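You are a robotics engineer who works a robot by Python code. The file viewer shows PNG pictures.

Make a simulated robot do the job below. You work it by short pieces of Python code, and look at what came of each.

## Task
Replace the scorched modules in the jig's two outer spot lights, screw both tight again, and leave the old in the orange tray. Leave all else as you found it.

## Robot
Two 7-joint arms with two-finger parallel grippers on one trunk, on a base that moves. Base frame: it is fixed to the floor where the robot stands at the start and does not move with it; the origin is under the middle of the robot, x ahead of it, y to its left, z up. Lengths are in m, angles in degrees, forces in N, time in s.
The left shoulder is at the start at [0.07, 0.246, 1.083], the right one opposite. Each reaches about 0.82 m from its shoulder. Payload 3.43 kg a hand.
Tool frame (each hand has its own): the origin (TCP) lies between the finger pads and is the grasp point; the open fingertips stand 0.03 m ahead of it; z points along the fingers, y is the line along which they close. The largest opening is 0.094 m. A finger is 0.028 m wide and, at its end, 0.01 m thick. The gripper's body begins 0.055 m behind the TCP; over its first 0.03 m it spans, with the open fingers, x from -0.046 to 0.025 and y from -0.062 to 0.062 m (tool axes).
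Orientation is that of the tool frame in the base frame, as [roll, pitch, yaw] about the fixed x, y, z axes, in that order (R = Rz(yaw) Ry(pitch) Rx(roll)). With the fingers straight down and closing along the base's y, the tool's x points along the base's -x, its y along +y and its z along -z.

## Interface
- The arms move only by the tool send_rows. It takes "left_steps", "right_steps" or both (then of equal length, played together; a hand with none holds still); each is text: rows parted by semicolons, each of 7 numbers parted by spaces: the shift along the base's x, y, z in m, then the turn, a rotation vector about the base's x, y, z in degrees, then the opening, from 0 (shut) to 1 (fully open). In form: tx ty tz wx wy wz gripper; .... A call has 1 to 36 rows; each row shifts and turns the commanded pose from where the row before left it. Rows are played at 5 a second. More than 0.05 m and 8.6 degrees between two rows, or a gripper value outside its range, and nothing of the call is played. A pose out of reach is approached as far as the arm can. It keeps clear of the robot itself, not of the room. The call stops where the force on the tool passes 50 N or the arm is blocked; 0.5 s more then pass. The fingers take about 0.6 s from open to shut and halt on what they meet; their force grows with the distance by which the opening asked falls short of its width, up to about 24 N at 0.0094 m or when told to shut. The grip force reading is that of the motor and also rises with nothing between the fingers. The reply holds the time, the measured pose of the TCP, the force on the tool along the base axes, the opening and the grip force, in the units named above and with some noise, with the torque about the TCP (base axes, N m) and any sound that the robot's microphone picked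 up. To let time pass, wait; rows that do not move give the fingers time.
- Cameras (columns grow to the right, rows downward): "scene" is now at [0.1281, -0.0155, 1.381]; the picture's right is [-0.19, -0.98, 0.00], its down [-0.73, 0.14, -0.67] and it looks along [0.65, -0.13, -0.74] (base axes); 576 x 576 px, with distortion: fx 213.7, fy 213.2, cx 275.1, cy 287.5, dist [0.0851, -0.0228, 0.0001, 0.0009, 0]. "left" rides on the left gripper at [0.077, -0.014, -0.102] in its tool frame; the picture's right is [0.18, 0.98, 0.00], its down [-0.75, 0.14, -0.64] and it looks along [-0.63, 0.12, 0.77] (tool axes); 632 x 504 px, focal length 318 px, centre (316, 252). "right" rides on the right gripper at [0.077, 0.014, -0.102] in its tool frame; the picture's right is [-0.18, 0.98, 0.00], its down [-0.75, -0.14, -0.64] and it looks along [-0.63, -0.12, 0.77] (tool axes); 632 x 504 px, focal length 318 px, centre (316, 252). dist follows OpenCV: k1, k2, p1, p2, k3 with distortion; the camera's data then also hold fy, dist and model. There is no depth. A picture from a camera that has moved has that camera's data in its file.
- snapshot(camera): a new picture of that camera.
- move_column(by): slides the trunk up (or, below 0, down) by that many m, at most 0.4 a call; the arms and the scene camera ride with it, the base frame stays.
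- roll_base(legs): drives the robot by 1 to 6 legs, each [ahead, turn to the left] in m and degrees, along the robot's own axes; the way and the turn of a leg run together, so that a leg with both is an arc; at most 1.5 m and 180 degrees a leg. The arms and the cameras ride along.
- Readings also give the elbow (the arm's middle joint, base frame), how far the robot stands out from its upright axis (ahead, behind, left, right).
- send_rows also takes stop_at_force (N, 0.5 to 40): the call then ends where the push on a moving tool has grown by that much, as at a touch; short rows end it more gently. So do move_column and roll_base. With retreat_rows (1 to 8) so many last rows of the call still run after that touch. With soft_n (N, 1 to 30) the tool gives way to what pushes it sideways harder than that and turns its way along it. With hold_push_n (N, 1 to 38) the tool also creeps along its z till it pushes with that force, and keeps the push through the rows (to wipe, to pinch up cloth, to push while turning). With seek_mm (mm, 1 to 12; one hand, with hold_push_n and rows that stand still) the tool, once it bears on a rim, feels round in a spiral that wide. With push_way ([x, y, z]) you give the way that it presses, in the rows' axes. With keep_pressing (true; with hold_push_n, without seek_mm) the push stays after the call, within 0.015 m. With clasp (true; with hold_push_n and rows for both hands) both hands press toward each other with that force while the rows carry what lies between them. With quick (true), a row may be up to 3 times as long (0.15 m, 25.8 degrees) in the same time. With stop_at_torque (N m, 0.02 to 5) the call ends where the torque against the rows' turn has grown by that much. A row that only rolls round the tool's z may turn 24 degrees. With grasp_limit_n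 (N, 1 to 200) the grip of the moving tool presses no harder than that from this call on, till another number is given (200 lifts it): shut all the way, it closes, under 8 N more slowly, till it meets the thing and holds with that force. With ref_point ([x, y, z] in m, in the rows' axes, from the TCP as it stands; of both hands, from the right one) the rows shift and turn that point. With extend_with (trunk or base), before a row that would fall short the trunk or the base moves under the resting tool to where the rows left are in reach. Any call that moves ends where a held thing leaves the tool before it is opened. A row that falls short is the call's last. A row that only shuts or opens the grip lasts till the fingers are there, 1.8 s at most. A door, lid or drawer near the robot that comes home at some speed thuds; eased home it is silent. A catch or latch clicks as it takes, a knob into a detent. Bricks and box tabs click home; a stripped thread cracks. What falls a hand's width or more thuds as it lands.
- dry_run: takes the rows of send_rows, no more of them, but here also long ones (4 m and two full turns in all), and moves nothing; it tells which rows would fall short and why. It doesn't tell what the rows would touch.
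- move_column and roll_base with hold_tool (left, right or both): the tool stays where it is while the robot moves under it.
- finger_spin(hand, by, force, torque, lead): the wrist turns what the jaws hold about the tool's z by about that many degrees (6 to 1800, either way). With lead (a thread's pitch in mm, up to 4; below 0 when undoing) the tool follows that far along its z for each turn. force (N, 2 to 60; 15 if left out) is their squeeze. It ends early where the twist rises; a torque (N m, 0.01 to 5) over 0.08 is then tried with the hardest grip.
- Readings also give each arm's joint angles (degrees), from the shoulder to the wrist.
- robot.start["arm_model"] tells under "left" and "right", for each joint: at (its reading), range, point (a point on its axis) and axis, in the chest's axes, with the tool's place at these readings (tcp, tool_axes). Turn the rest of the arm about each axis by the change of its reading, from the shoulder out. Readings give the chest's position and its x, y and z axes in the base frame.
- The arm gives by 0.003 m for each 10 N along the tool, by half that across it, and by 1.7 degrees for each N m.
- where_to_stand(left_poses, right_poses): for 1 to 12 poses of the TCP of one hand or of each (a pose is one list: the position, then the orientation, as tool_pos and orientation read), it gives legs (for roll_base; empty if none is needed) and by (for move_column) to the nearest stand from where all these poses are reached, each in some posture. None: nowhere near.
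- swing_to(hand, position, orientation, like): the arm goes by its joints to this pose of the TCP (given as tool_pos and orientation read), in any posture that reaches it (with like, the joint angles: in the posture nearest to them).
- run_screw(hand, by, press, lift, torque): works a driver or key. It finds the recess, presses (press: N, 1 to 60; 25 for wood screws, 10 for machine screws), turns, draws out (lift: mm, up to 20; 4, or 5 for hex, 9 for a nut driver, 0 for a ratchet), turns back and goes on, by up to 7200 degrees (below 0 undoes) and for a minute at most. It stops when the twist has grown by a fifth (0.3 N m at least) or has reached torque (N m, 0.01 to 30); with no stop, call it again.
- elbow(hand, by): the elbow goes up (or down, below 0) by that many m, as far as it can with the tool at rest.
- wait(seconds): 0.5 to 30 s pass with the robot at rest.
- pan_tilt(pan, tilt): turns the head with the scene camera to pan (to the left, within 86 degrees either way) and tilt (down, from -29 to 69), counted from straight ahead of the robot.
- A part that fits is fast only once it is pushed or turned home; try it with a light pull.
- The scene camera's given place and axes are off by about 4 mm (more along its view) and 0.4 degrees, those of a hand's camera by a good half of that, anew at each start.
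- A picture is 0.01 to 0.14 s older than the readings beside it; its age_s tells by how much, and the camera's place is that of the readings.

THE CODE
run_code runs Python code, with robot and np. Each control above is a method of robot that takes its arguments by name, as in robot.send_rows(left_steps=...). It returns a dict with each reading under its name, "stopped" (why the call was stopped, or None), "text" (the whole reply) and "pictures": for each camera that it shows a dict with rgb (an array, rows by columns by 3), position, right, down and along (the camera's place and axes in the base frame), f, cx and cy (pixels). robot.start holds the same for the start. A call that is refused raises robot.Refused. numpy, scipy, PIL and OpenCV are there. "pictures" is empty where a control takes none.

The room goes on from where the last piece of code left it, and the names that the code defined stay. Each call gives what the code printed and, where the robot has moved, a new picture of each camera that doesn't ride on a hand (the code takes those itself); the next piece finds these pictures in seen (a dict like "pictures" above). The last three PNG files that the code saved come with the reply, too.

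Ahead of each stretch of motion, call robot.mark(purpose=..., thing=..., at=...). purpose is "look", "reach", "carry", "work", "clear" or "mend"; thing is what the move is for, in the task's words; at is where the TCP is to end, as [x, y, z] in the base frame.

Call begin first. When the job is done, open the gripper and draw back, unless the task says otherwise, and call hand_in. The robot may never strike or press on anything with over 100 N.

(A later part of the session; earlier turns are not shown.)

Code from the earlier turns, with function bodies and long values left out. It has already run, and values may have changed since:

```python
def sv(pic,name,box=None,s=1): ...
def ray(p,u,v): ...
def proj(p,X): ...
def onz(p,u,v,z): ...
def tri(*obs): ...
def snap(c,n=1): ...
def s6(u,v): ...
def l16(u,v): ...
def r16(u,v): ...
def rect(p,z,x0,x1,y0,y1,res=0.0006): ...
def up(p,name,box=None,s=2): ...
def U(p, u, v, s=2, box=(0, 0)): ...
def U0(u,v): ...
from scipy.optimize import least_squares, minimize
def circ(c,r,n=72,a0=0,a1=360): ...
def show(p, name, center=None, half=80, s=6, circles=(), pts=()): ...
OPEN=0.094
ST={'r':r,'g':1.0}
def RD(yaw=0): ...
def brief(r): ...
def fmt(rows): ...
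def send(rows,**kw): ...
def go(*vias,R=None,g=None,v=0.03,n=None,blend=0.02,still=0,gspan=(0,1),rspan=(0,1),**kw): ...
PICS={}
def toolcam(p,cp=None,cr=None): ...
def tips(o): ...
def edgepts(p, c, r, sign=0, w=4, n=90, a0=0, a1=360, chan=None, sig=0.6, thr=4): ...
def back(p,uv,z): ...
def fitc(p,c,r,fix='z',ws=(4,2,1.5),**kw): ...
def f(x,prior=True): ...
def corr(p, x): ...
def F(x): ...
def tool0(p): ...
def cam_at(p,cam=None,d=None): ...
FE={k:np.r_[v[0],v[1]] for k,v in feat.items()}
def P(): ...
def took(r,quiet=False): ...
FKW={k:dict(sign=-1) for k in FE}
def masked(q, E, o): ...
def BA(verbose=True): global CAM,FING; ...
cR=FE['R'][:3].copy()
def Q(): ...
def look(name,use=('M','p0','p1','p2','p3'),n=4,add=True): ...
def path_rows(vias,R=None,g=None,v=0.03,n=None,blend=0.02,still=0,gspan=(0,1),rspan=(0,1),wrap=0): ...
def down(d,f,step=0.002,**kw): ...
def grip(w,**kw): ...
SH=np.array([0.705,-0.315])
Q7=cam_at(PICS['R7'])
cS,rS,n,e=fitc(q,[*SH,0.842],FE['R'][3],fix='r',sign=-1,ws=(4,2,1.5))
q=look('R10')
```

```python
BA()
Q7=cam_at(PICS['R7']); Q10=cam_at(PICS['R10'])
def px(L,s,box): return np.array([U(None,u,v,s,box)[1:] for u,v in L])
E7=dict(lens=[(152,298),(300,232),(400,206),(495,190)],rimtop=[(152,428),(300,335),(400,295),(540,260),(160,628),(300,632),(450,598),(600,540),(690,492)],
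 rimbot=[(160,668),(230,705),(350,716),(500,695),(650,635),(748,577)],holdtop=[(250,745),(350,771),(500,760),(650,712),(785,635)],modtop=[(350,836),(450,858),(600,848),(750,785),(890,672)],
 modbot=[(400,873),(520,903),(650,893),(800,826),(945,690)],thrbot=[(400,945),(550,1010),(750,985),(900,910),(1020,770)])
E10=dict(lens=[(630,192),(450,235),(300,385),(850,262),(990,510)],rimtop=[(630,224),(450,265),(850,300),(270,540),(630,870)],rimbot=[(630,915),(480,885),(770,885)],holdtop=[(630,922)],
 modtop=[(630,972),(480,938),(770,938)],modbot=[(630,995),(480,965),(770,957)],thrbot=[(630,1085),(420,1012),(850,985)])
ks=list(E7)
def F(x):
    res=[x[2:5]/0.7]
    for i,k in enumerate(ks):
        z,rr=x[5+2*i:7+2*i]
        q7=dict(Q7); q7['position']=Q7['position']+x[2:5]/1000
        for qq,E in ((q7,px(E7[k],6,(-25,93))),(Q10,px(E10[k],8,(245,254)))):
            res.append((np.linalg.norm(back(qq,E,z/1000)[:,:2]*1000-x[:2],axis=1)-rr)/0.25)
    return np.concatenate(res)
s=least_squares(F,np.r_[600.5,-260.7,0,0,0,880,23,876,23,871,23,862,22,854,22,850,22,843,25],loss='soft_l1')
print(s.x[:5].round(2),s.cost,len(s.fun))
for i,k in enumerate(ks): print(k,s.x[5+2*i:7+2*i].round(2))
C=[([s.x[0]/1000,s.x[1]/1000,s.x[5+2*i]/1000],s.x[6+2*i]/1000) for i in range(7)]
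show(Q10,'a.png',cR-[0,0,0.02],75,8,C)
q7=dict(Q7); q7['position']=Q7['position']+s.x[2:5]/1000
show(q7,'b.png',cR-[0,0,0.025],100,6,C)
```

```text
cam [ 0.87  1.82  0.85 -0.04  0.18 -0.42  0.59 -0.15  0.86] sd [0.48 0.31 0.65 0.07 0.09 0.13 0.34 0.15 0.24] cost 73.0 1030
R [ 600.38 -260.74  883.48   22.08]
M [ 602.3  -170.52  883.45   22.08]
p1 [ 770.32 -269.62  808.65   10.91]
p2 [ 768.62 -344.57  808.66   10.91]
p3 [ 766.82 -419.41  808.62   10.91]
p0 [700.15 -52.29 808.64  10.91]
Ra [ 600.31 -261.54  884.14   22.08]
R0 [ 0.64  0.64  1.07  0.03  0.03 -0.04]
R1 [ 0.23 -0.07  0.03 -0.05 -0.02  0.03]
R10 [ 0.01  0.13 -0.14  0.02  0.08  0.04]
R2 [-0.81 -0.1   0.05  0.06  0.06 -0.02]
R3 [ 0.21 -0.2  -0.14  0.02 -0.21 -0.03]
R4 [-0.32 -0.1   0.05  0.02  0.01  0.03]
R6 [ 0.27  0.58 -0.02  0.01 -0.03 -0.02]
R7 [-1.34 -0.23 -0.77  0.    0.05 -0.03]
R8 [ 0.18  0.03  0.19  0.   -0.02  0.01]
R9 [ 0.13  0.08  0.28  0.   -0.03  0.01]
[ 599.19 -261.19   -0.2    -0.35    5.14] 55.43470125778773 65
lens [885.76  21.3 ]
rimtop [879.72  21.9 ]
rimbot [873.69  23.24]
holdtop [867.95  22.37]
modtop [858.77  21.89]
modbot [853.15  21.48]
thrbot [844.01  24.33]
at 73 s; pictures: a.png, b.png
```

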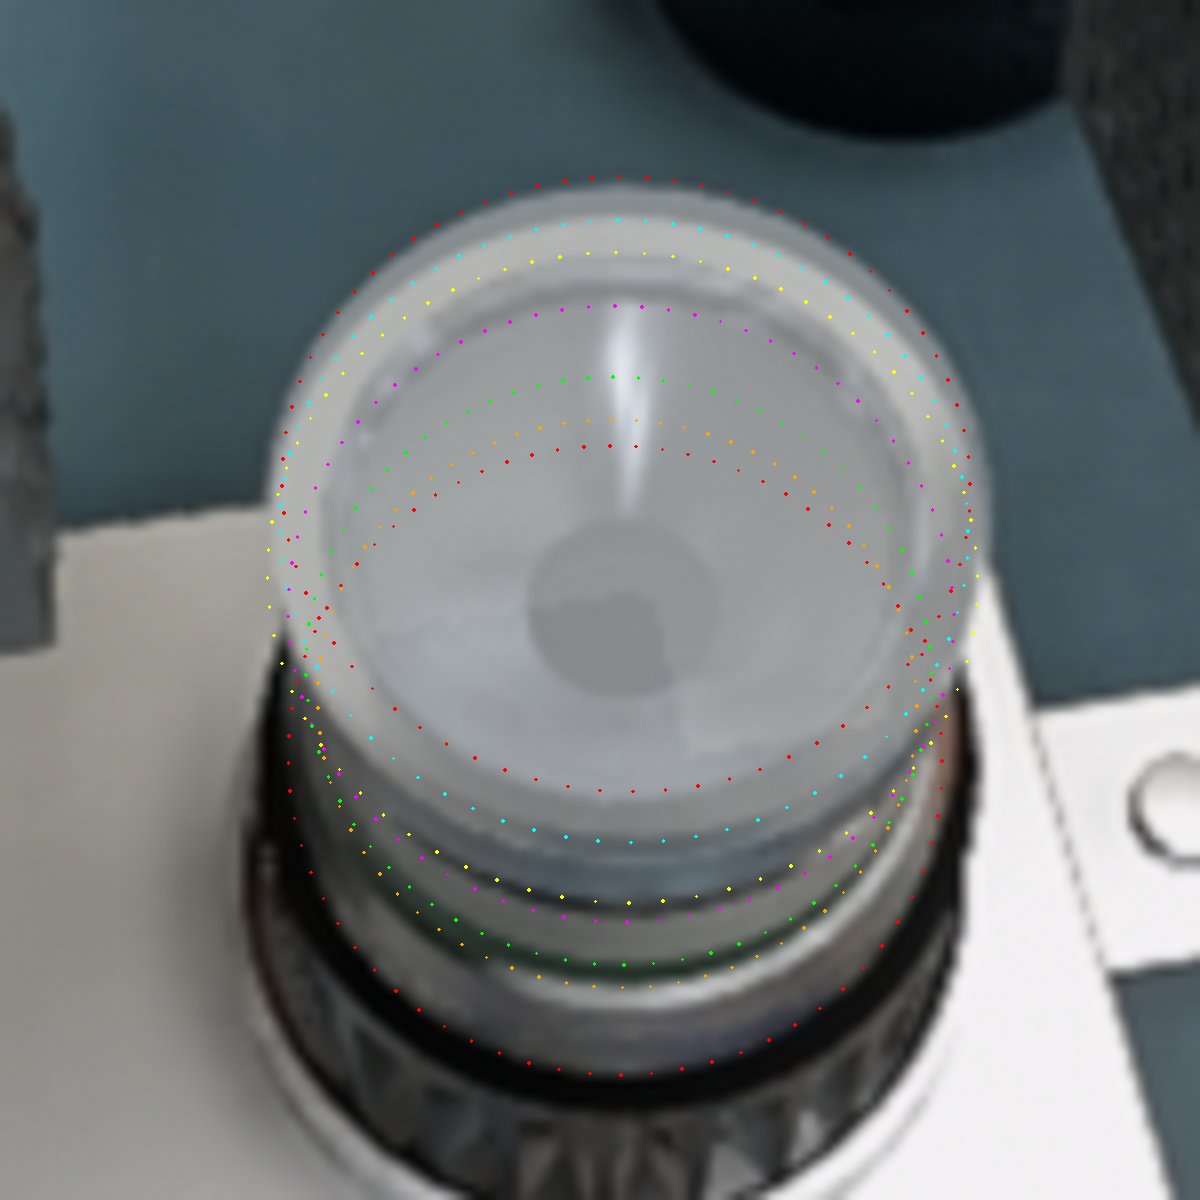

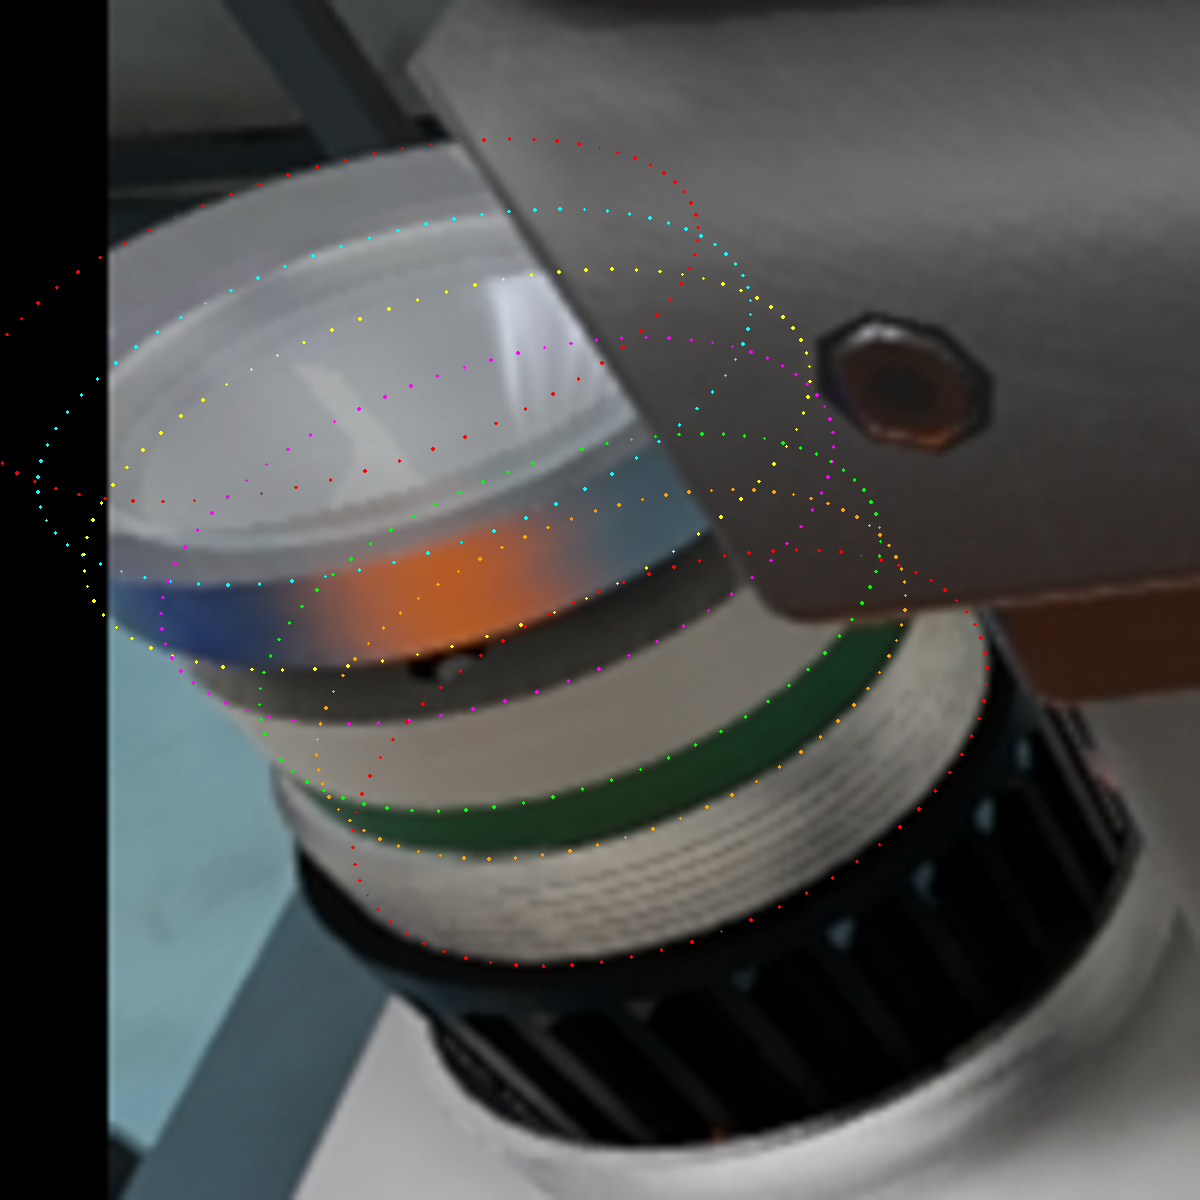

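```python
E7['rimtop']=E7['rimtop'][4:]
E7['thrbot']=E7['thrbot']
s=least_squares(F,np.r_[600.5,-260.7,0,0,0,880,23,876,23,871,23,862,22,854,22,850,22,843,25],loss='soft_l1')
print(s.x[:5].round(2),s.cost,len(s.fun))
for i,k in enumerate(ks): print(k,s.x[5+2*i:7+2*i].round(2))
C=[([s.x[0]/1000,s.x[1]/1000,s.x[5+2*i]/1000],s.x[6+2*i]/1000) for i in range(7)]
show(Q10,'a.png',cR-[0,0,0.02],75,8,C)
q7=dict(Q7); q7['position']=Q7['position']+s.x[2:5]/1000
show(q7,'b.png',cR-[0,0,0.025],100,6,C)
GR=[-1,2,-1]
for nme in ('R1','R10'):
    print(fitc(cam_at(PICS[nme]),[0.707,-0.131,0.8127],0.0215,sign=-1,chan=GR,a0=-70,a1=110,ws=(8,4,2)))
print(show(Q10,'c.png',[0.707,-0.131,0.8127],45,12))
```

```text
[ 600.37 -261.69    0.2     0.33    0.01] 16.118937389048707 61
lens [880.46  23.05]
rimtop [876.6   23.14]
rimbot [869.25  22.95]
holdtop [863.61  22.14]
modtop [854.58  21.75]
modbot [849.01  21.36]
thrbot [840.15  24.38]
(array([ 0.70532, -0.1273 ,  0.8127 ]), 0.02223, 90, 0.102)
(array([ 0.70566, -0.12736,  0.8127 ]), 0.02223, 90, 0.093)
(98, 221)
at 73 s; pictures: a.png, b.png, c.png
```

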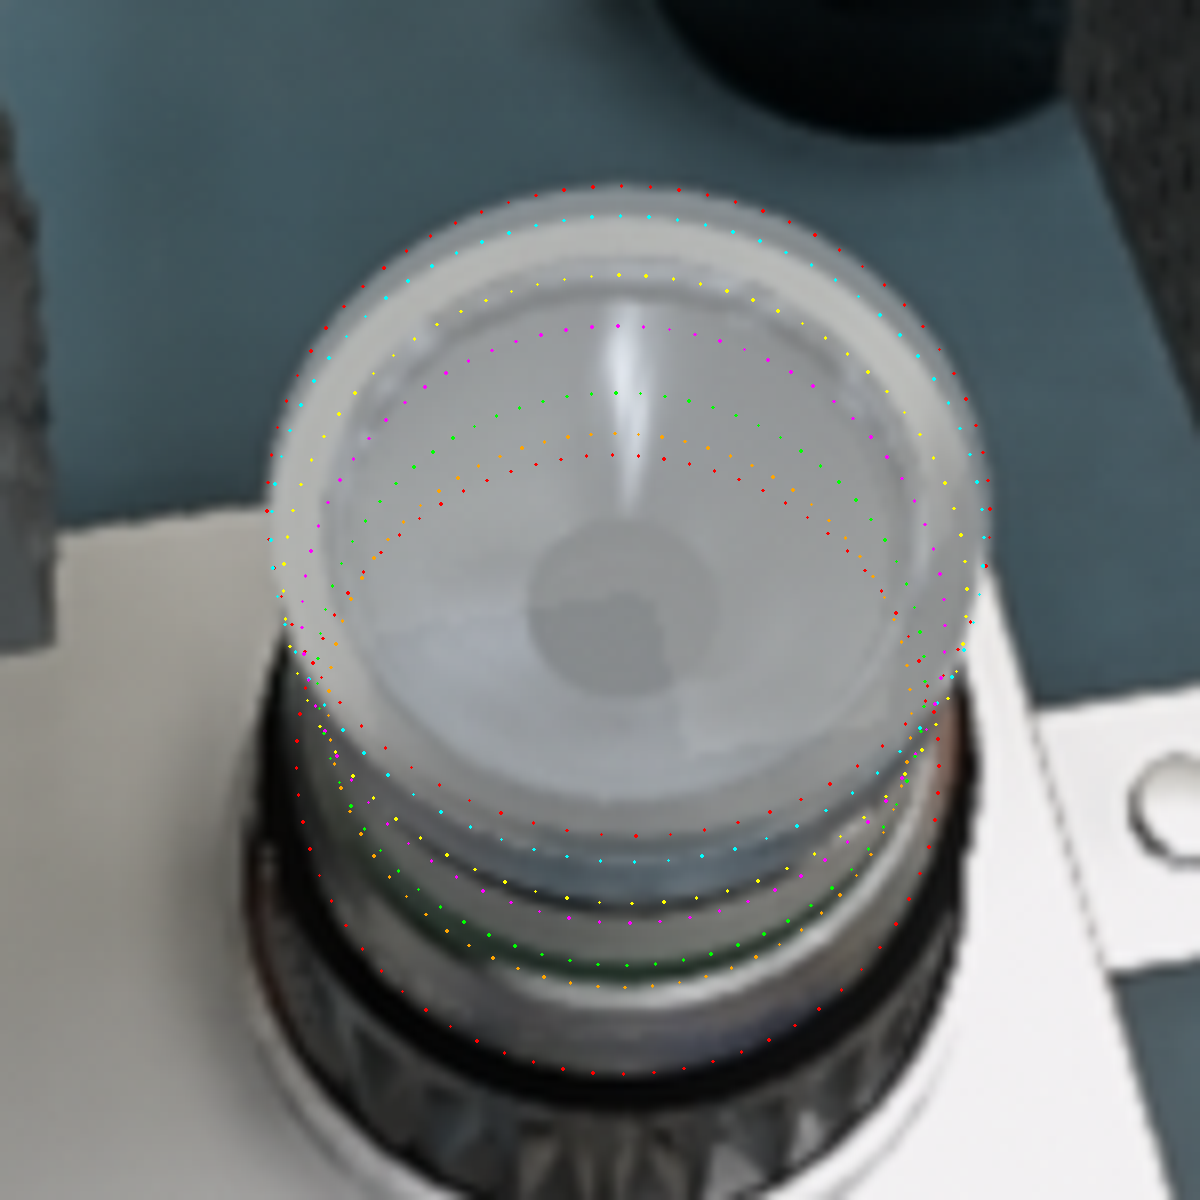

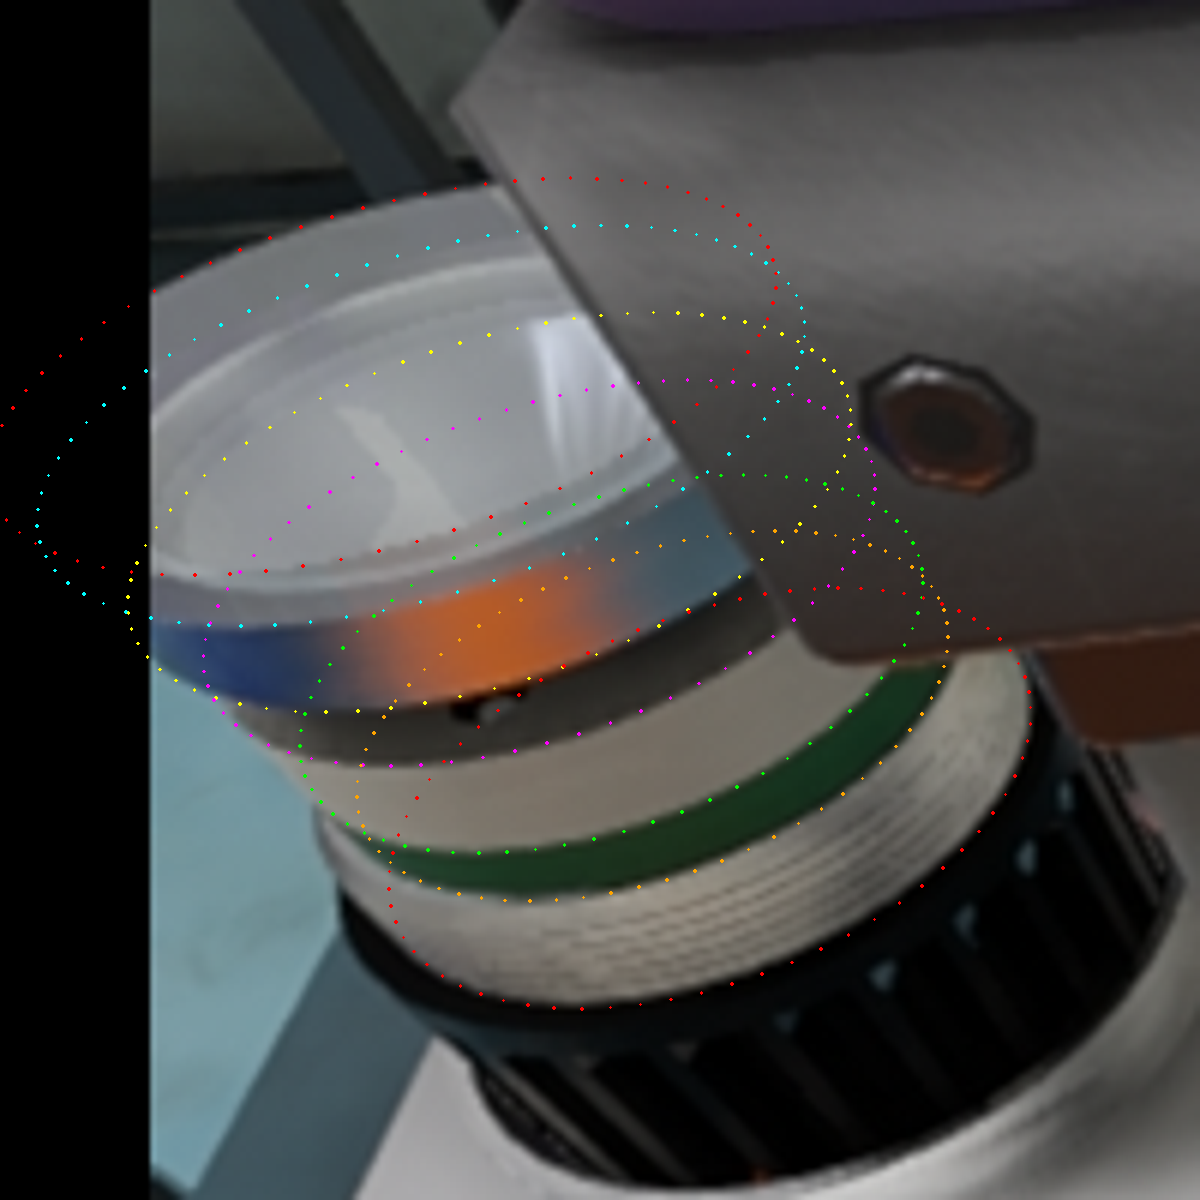

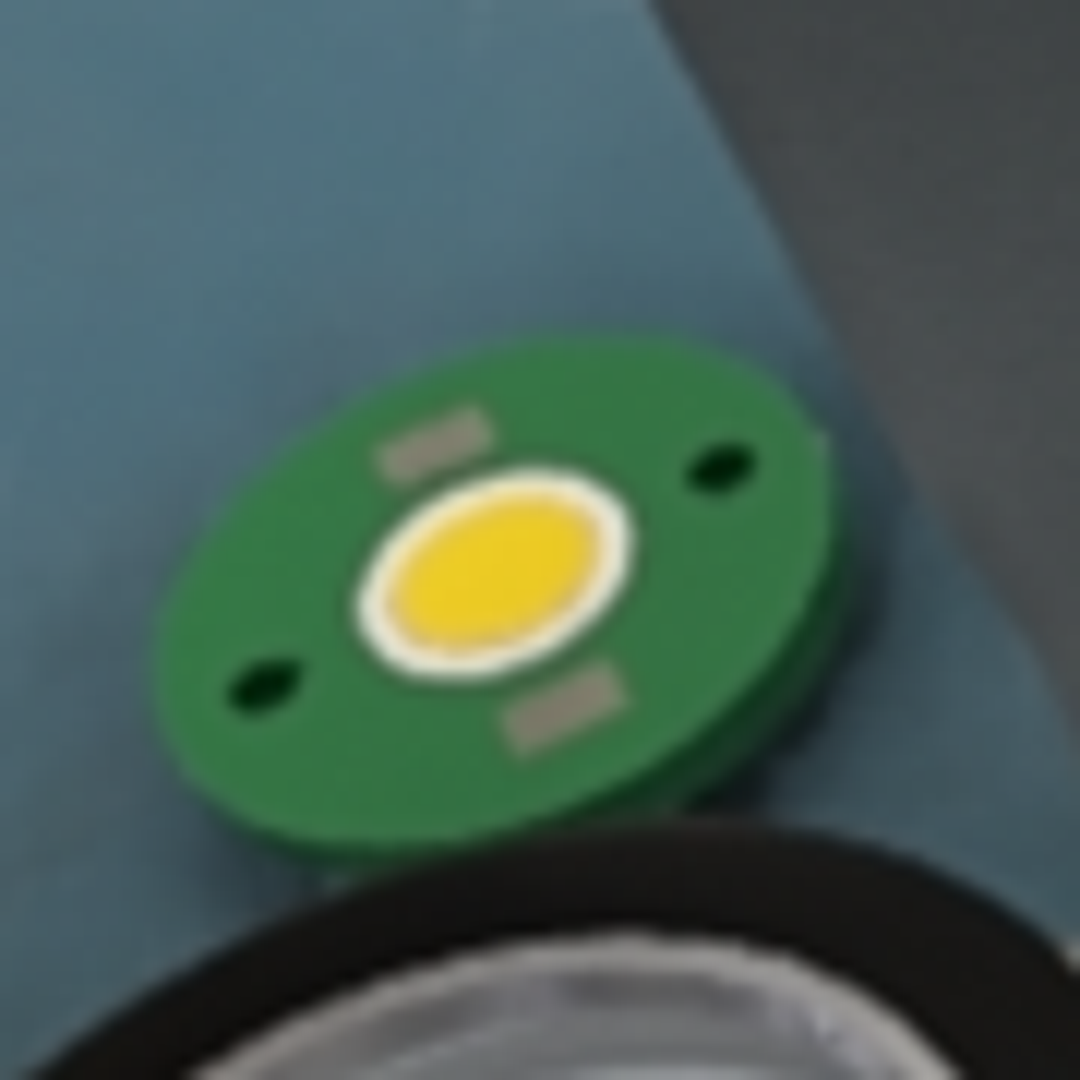

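```python
ST['tcp']=Q10['t'];ST['Rt']=Q10['Rt']
c,rr,n,e=fitc(Q10,[0.6004,-0.2617,0.8805],0.023,sign=-1,a0=-85,a1=85,ws=(2,1.5)); print(c,rr,n,e)
go([c[0],c[1],0.8925],R=RD(0),g=0.055/OPEN,v=0.012,gspan=(0,0.4))
q=look('R11')
c,rr,n,e=fitc(q,c,0.023,sign=-1,a0=-80,a1=80,ws=(2,1.5)); print(c,rr,n,e,(c-P())*1000)
print(show(q,'a.png',c-[0,0,0.012],100,6,[(c,rr),(c-[0,0,.004],rr),(c-[0,0,.0113],rr)]))
```

```text
[ 0.60039 -0.26175  0.8805 ] 0.02302 90 0.052
t: 74.1 | tool_pos: [0.6006, -0.2622, 0.8919] | orientation: [180.0, 0.1, 179.9] | ft_force: [-0.2, -0.4, 0.4] | moment: [0.02, -0.02, 0.0] | opening: 0.0548 | grasp_force: 0.0 | joint angles: [155.1, -2.2, -3.8, 118.7, 17.1, -42.7, 3.7] | right joints allow a turn about the tool's z of: [70.0, -240.0] | chest position: [0.1602, -0.0011, 1.083]
R11 tcp [ 600.7 -262.3  892.4] lean [-0.01 -0.01] d [-0.21 -0.55  0.47 -0.06  0.07  0.03] [('M', 36, 0.1), ('p0', 23, 0.13)]
[ 0.6003  -0.26188  0.8805 ] 0.02317 90 0.06 [ -0.35527142   0.41131534 -11.86667666]
(219, 194)
at 74 s; pictures: scene, a.png
```

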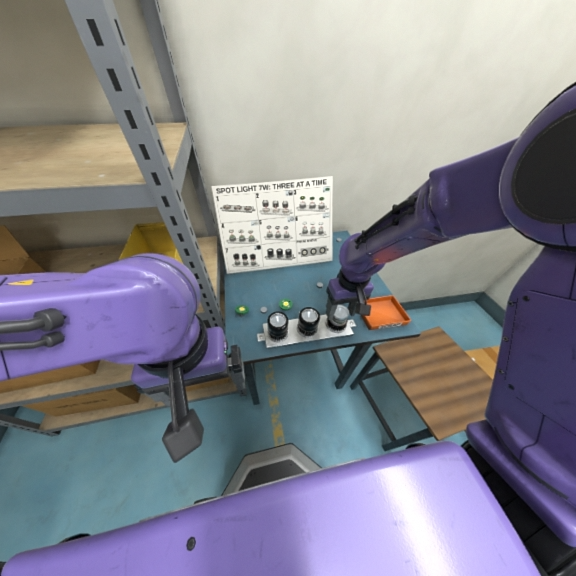

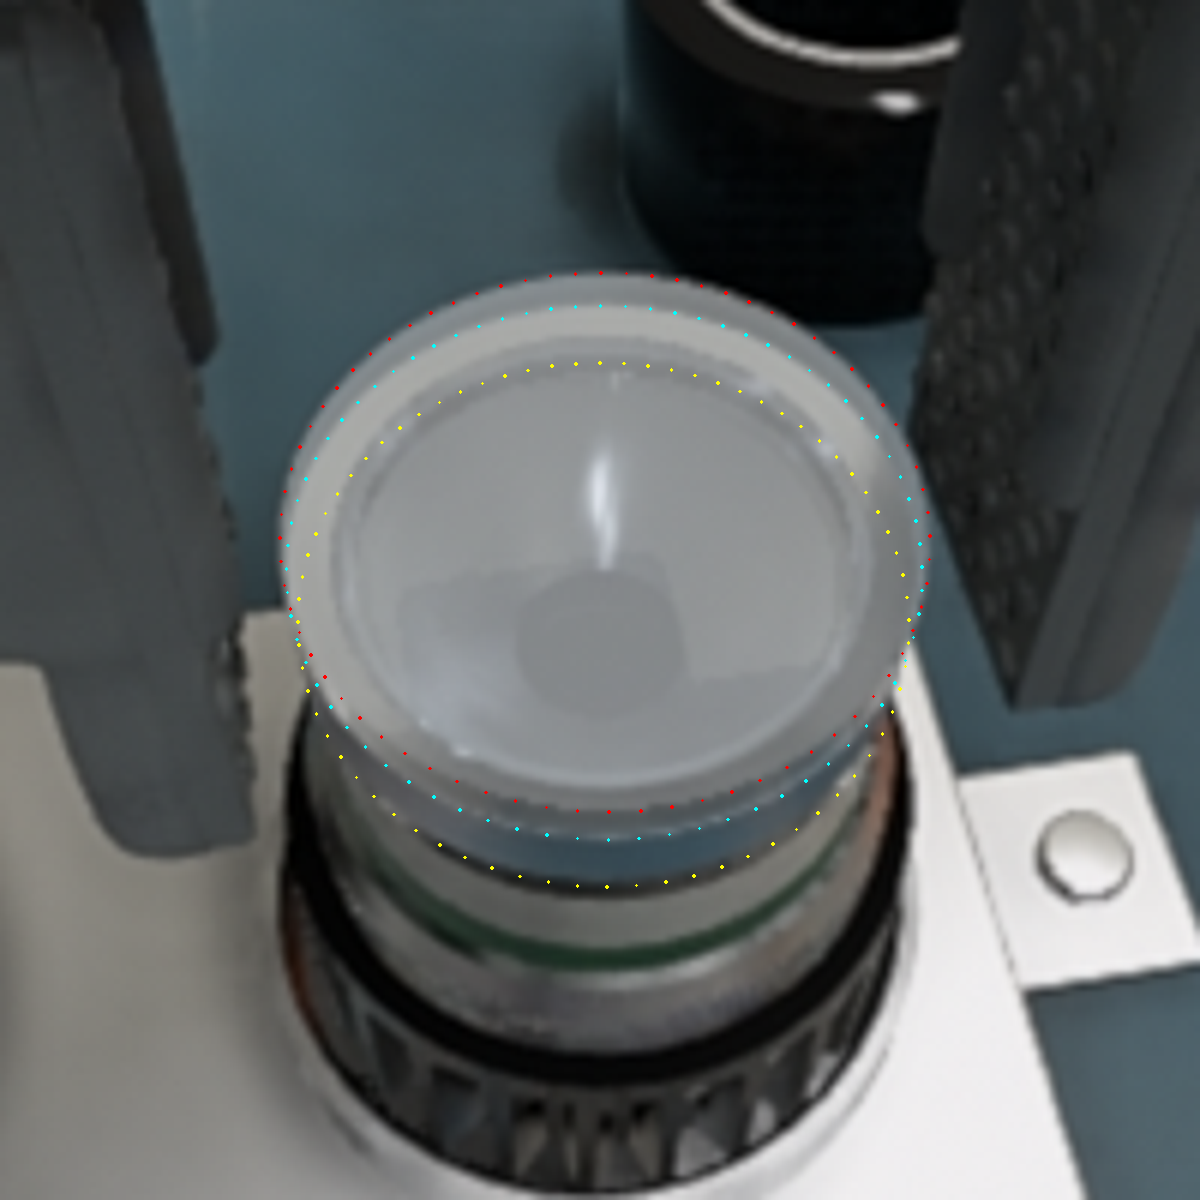

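```python
send([[-0.0003,0.0004,0,0,0,0,ST['g']],[0,0,0,0,0,0,0]],grasp_limit_n=7)
q=look('R12')
c,rr,n,e=fitc(q,c,0.023,sign=-1,a0=-80,a1=80,ws=(2,1.5)); print(c,rr,n,e,(c-P())*1000)
GRASP={'refl':P().copy()}
print(show(q,'a.png',c-[0,0,0.012],100,6,[(c,rr),(c-[0,0,.004],rr),(c-[0,0,.0113],rr)]))
```

```text
t: 75.2 | tool_pos: [0.5994, -0.2616, 0.893] | orientation: [180.0, 0.1, 179.9] | ft_force: [0.3, -0.4, 0.3] | moment: [0.01, 0.0, 0.0] | opening: 0.0458 | grasp_force: 6.9 | joint angles: [155.1, -2.3, -3.7, 118.8, 17.1, -42.5, 3.7] | right joints allow a turn about the tool's z of: [70.0, -240.0] | chest position: [0.16, -0.001, 1.083]
R12 tcp [ 599.9 -261.4  892.4] lean [ 0.01 -0.08] d [-0.34 -0.17 -0.29 -0.06  0.03  0.02] [('M', 36, 0.08), ('p0', 23, 0.11)]
[ 0.60014 -0.26144  0.8805 ] 0.02323 89 0.052 [  0.20049587  -0.05869683 -11.93824633]
(219, 193)
at 75 s; pictures: scene, a.png
```

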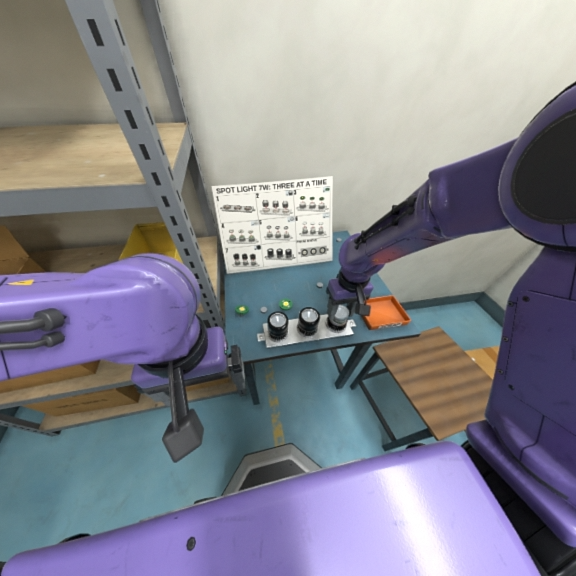

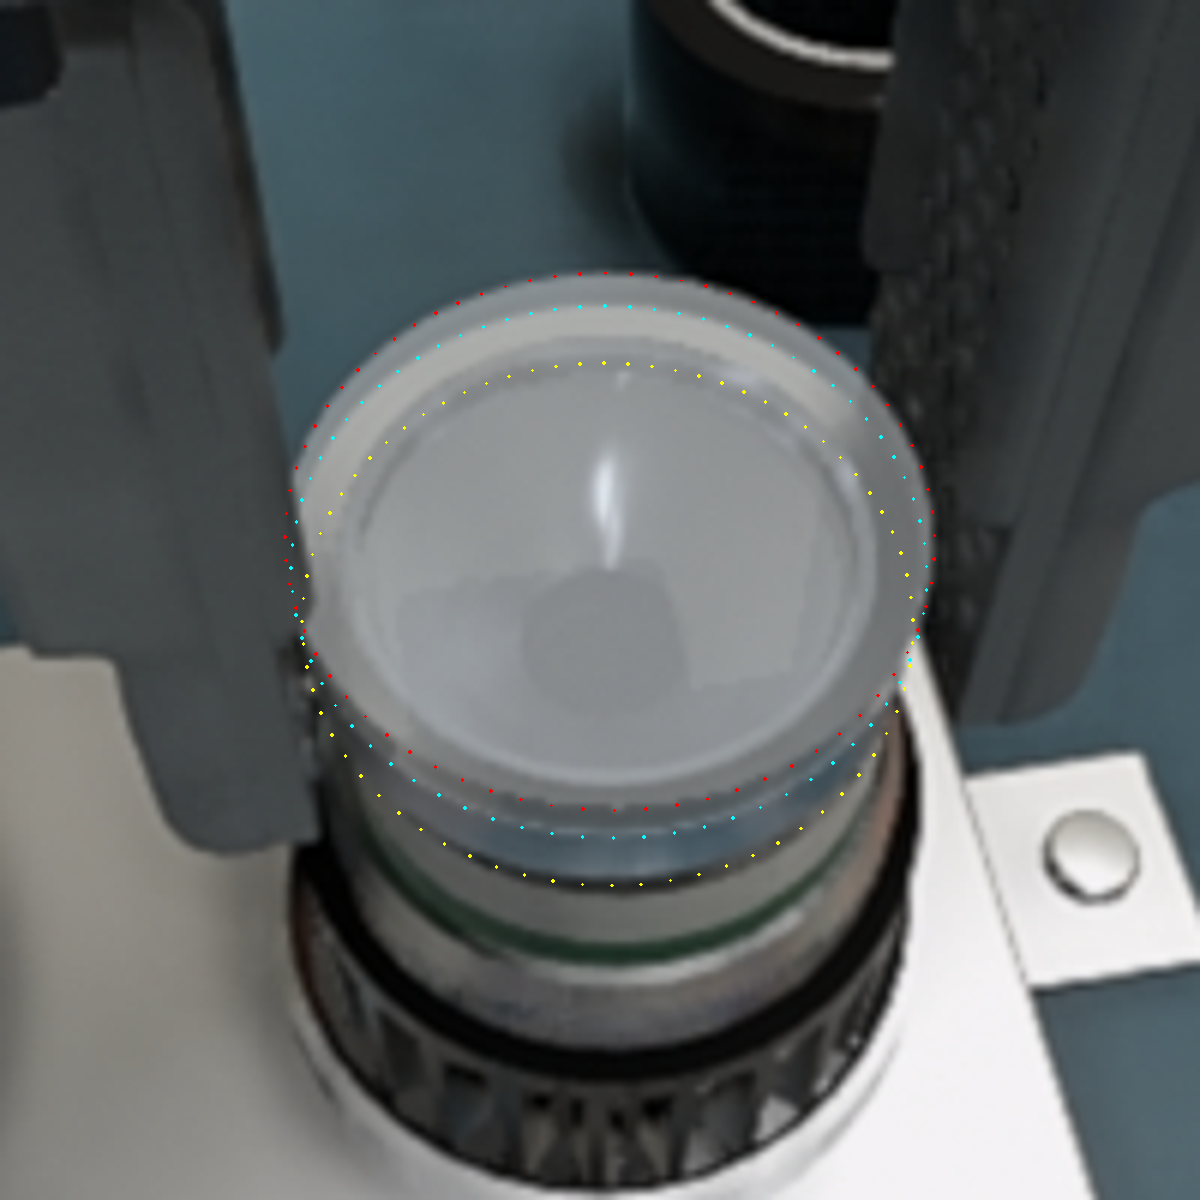

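```python
RF=np.array([0.755,-0.215]); HO=np.array([0.69,-0.215])
robot.mark(purpose='carry',thing='lens and reflector of the right outer spot light',at=[*RF,0.838])
send([[0,0,0,0,0,0,0]]+path_rows([P()+[0,0,0.04]],v=0.01),grasp_limit_n=12)
q=look('R13')
c,rr,n,e=fitc(q,P()+[0,0,-0.0119],0.023,sign=-1,a0=-80,a1=80,ws=(2,1.5)); print(c,rr,n,e,(c-P())*1000)
print(show(q,'a.png',c-[0,0,0.022],100,6,[(c,rr),(c-[0,0,.004],rr),(c-[0,0,.0113],rr)]))
```

```text
t: 77.1 | tool_pos: [0.6002, -0.2625, 0.9323] | orientation: [180.0, 0.1, 179.9] | ft_force: [0.2, -0.5, 0.1] | moment: [0.06, 0.03, 0.02] | opening: 0.0457 | grasp_force: 11.8 | joint angles: [161.0, -2.6, -3.8, 118.3, 18.5, -50.0, 6.4] | right joints allow a turn about the tool's z of: [70.0, -250.0] | chest position: [0.16, -0.001, 1.083]
R13 tcp [ 600.2 -261.4  931.9] lean [-0.04  0.03] d [-0.05  0.26  0.11  0.03  0.06  0.02] [('M', 36, 0.1), ('p0', 36, 0.11), ('p1', 36, 0.16)]
[ 0.60036 -0.26143  0.91997] 0.02325 88 0.056 [  0.15439043  -0.0159829  -11.89721354]
(219, 204)
at 77 s; pictures: scene, a.png
```

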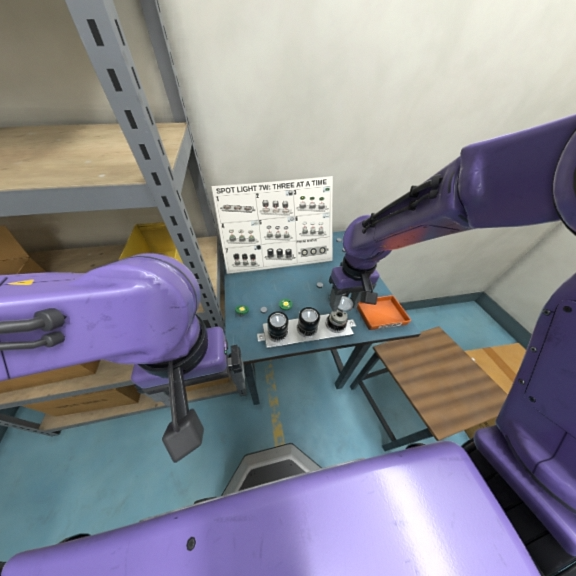

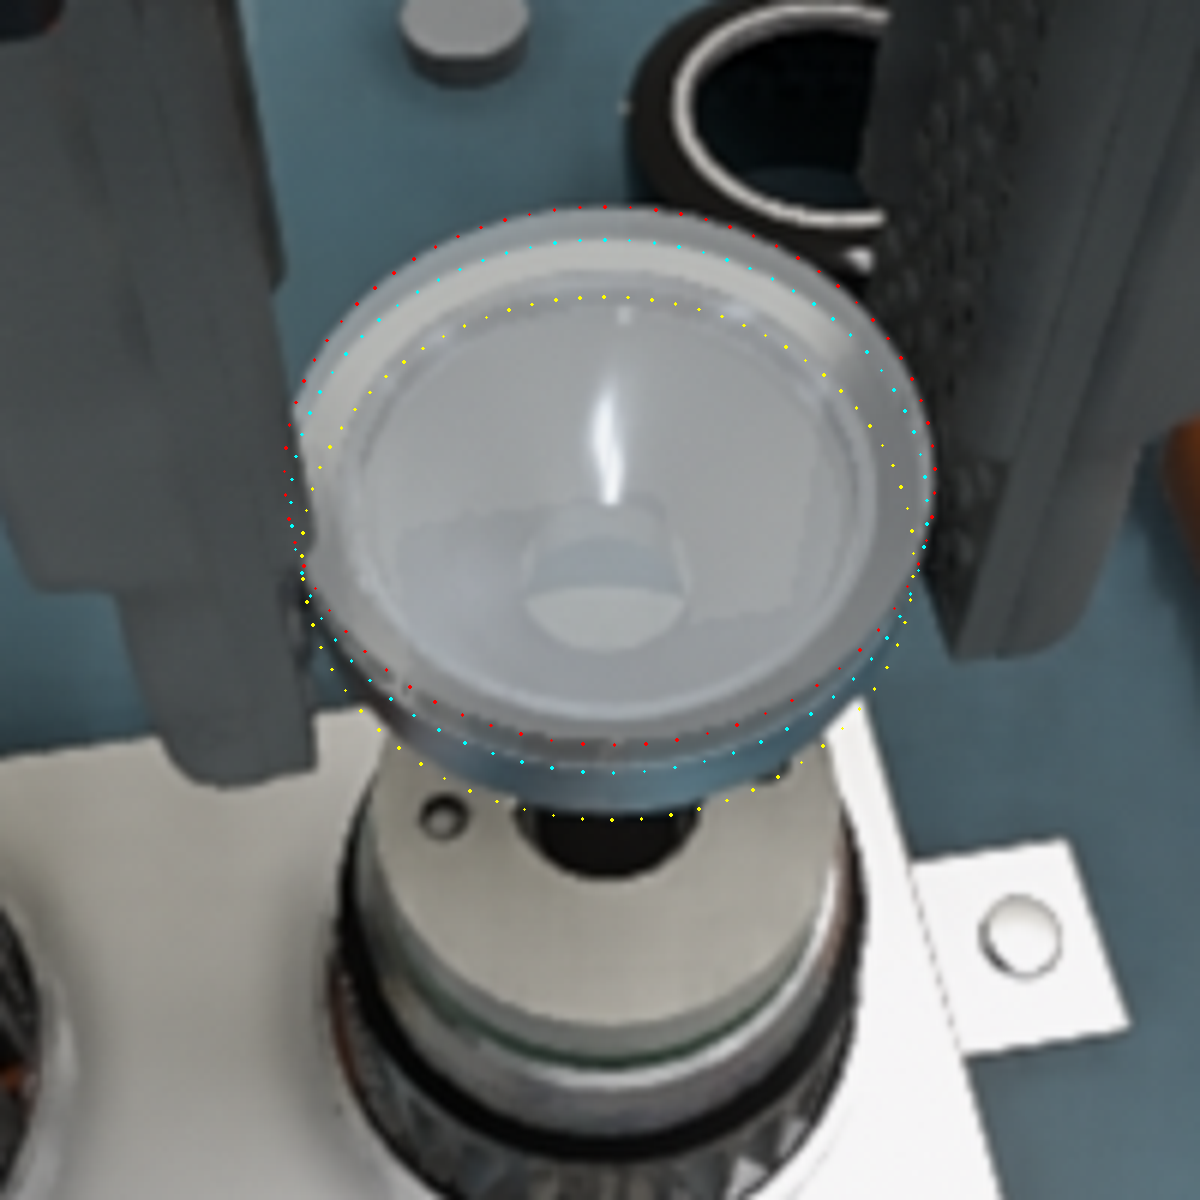

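```python
go([0.68,-0.245,0.932],[*RF,0.90],[*RF,0.843],R=RD(0),blend=0.04)
down(0.015,2,step=0.0015)
q=look('R14',use=('p0','p1','p2','p3'))
c,rr,n,e=fitc(q,P()+[0,0,-0.0119],0.023,sign=-1,a0=-80,a1=80,ws=(2,1.5)); print(c,rr,n,e,(c-P())*1000)
up(q,'r.png')
```

```text
t: 79.6 | tool_pos: [0.7542, -0.2153, 0.8421] | orientation: [180.0, 0.1, 179.9] | ft_force: [-0.5, 0.9, -0.3] | moment: [0.0, -0.03, -0.02] | opening: 0.0457 | grasp_force: 12.1 | joint angles: [125.8, -5.7, -1.3, 76.2, 21.2, -57.9, 15.5] | right joints allow a turn about the tool's z of: [120.0, -230.0] | chest position: [0.1601, -0.001, 1.083]
t: 81.3 | tool_pos: [0.755, -0.2155, 0.8375] | orientation: [180.0, 0.1, 179.9] | ft_force: [0.5, -0.1, 0.3] | moment: [0.03, -0.01, 0.02] | opening: 0.0457 | grasp_force: 11.5 | joint angles: [125.0, -5.7, -1.4, 75.8, 21.1, -57.4, 15.4] | right joints allow a turn about the tool's z of: [120.0, -230.0] | chest position: [0.1601, -0.001, 1.083] | stopped in row 6 (right hand): the force on the tool changed by as much as was asked; the commanded pose now lies on the row's line, as far along as the tool got
R14 tcp [ 754.7 -215.3  837.8] lean [ 0.06 -0.02] d [0. 0. 0. 0. 0. 0.] []
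[ 0.75482 -0.21519  0.82587] 0.02327 87 0.048 [  0.09898085   0.07390729 -11.89770882]
at 81 s; pictures: scene, r.png
```

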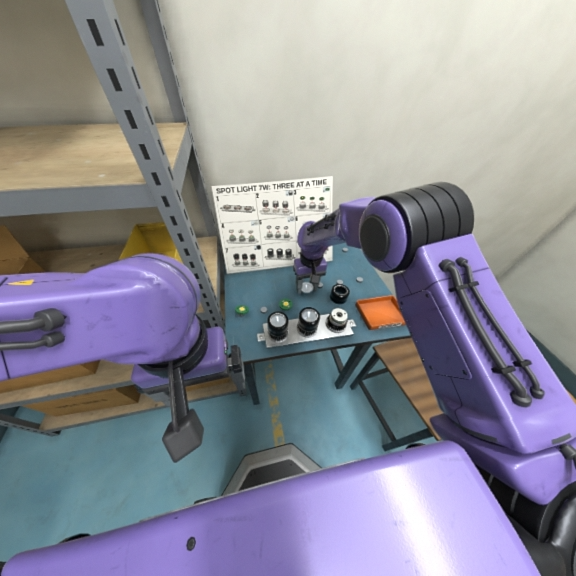

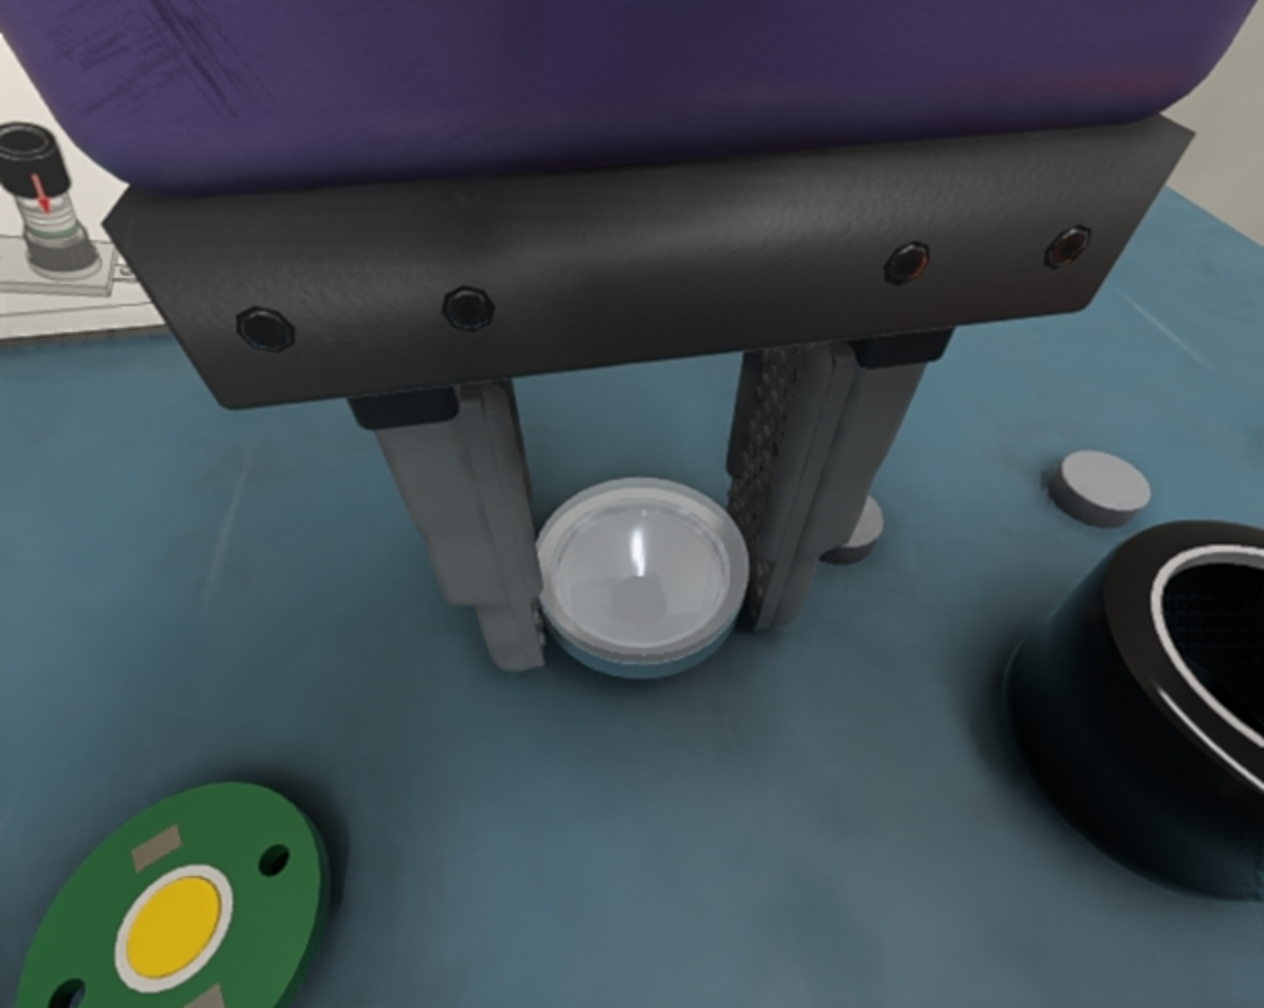

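```python
for k in ('p0','p1','p2','p3'): FKW[k]=dict(sign=-1,chan=[1,0,0])
robot.mark(purpose='clear',thing='lens and reflector of the right outer spot light',at=[*RF,0.88])
grip(0.054)
q=look('R15',use=('p0','p1','p2','p3'))
c,rr,n,e=fitc(q,P()+[0,0,-0.0119],0.023,sign=-1,a0=-80,a1=80,ws=(3,2,1.5)); print(c,rr,n,e,(c-P())*1000)
cRF=c.copy(); GRASP['refl_table']=P().copy()
robot.mark(purpose='reach',thing='holder of the right outer spot light',at=[0.6003,-0.2615,0.8825])
go([*P()[:2],0.885],[0.68,-0.2615,0.922],[0.6003,-0.2615,0.922],[0.6003,-0.2615,0.905],R=RD(0),blend=0.025)
q=look('R16')
up(q,'r.png')
print(show(q,'a.png',[0.6003,-0.2615,0.858],65,9))
```

```text
t: 81.9 | tool_pos: [0.7551, -0.2154, 0.8373] | orientation: [180.0, 0.1, 179.9] | ft_force: [0.2, 0.4, -0.2] | mean force: [0.22, 0.32, 0.07] | moment: [-0.01, 0.0, 0.01] | opening: 0.0536 | grasp_force: 0.0 | joint angles: [124.9, -5.7, -1.4, 75.8, 21.1, -57.4, 15.4] | right joints allow a turn about the tool's z of: [120.0, -230.0] | chest position: [0.1601, -0.001, 1.083]
R15 tcp [ 754.8 -213.5  836.4] lean [0.04 0.08] d [-0.01  1.75 -1.2   0.1   0.02  0.  ] [('p2', 36, 0.15)]
[ 0.75494 -0.21336  0.82447] 0.02329 90 0.049 [  0.12667656   0.10219576 -11.8965959 ]
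t: 84.5 | tool_pos: [0.5993, -0.2642, 0.905] | orientation: [180.0, 0.2, 179.9] | ft_force: [0.1, 0.2, 0.0] | moment: [0.01, 0.0, 0.02] | opening: 0.0536 | grasp_force: 0.1 | joint angles: [157.3, -1.3, -3.5, 118.8, 15.7, -44.9, 5.8] | right joints allow a turn about the tool's z of: [70.0, -250.0] | chest position: [0.1602, -0.001, 1.083]
R16 tcp [ 600.1 -263.1  905.7] lean [-0.04  0.01] d [ 0.72  0.38  0.22  0.02  0.12 -0.03] [('M', 36, 0.12), ('p0', 36, 0.14), ('p1', 18, 0.19)]
(251, 253)
at 84 s; pictures: scene, r.png, a.png
```

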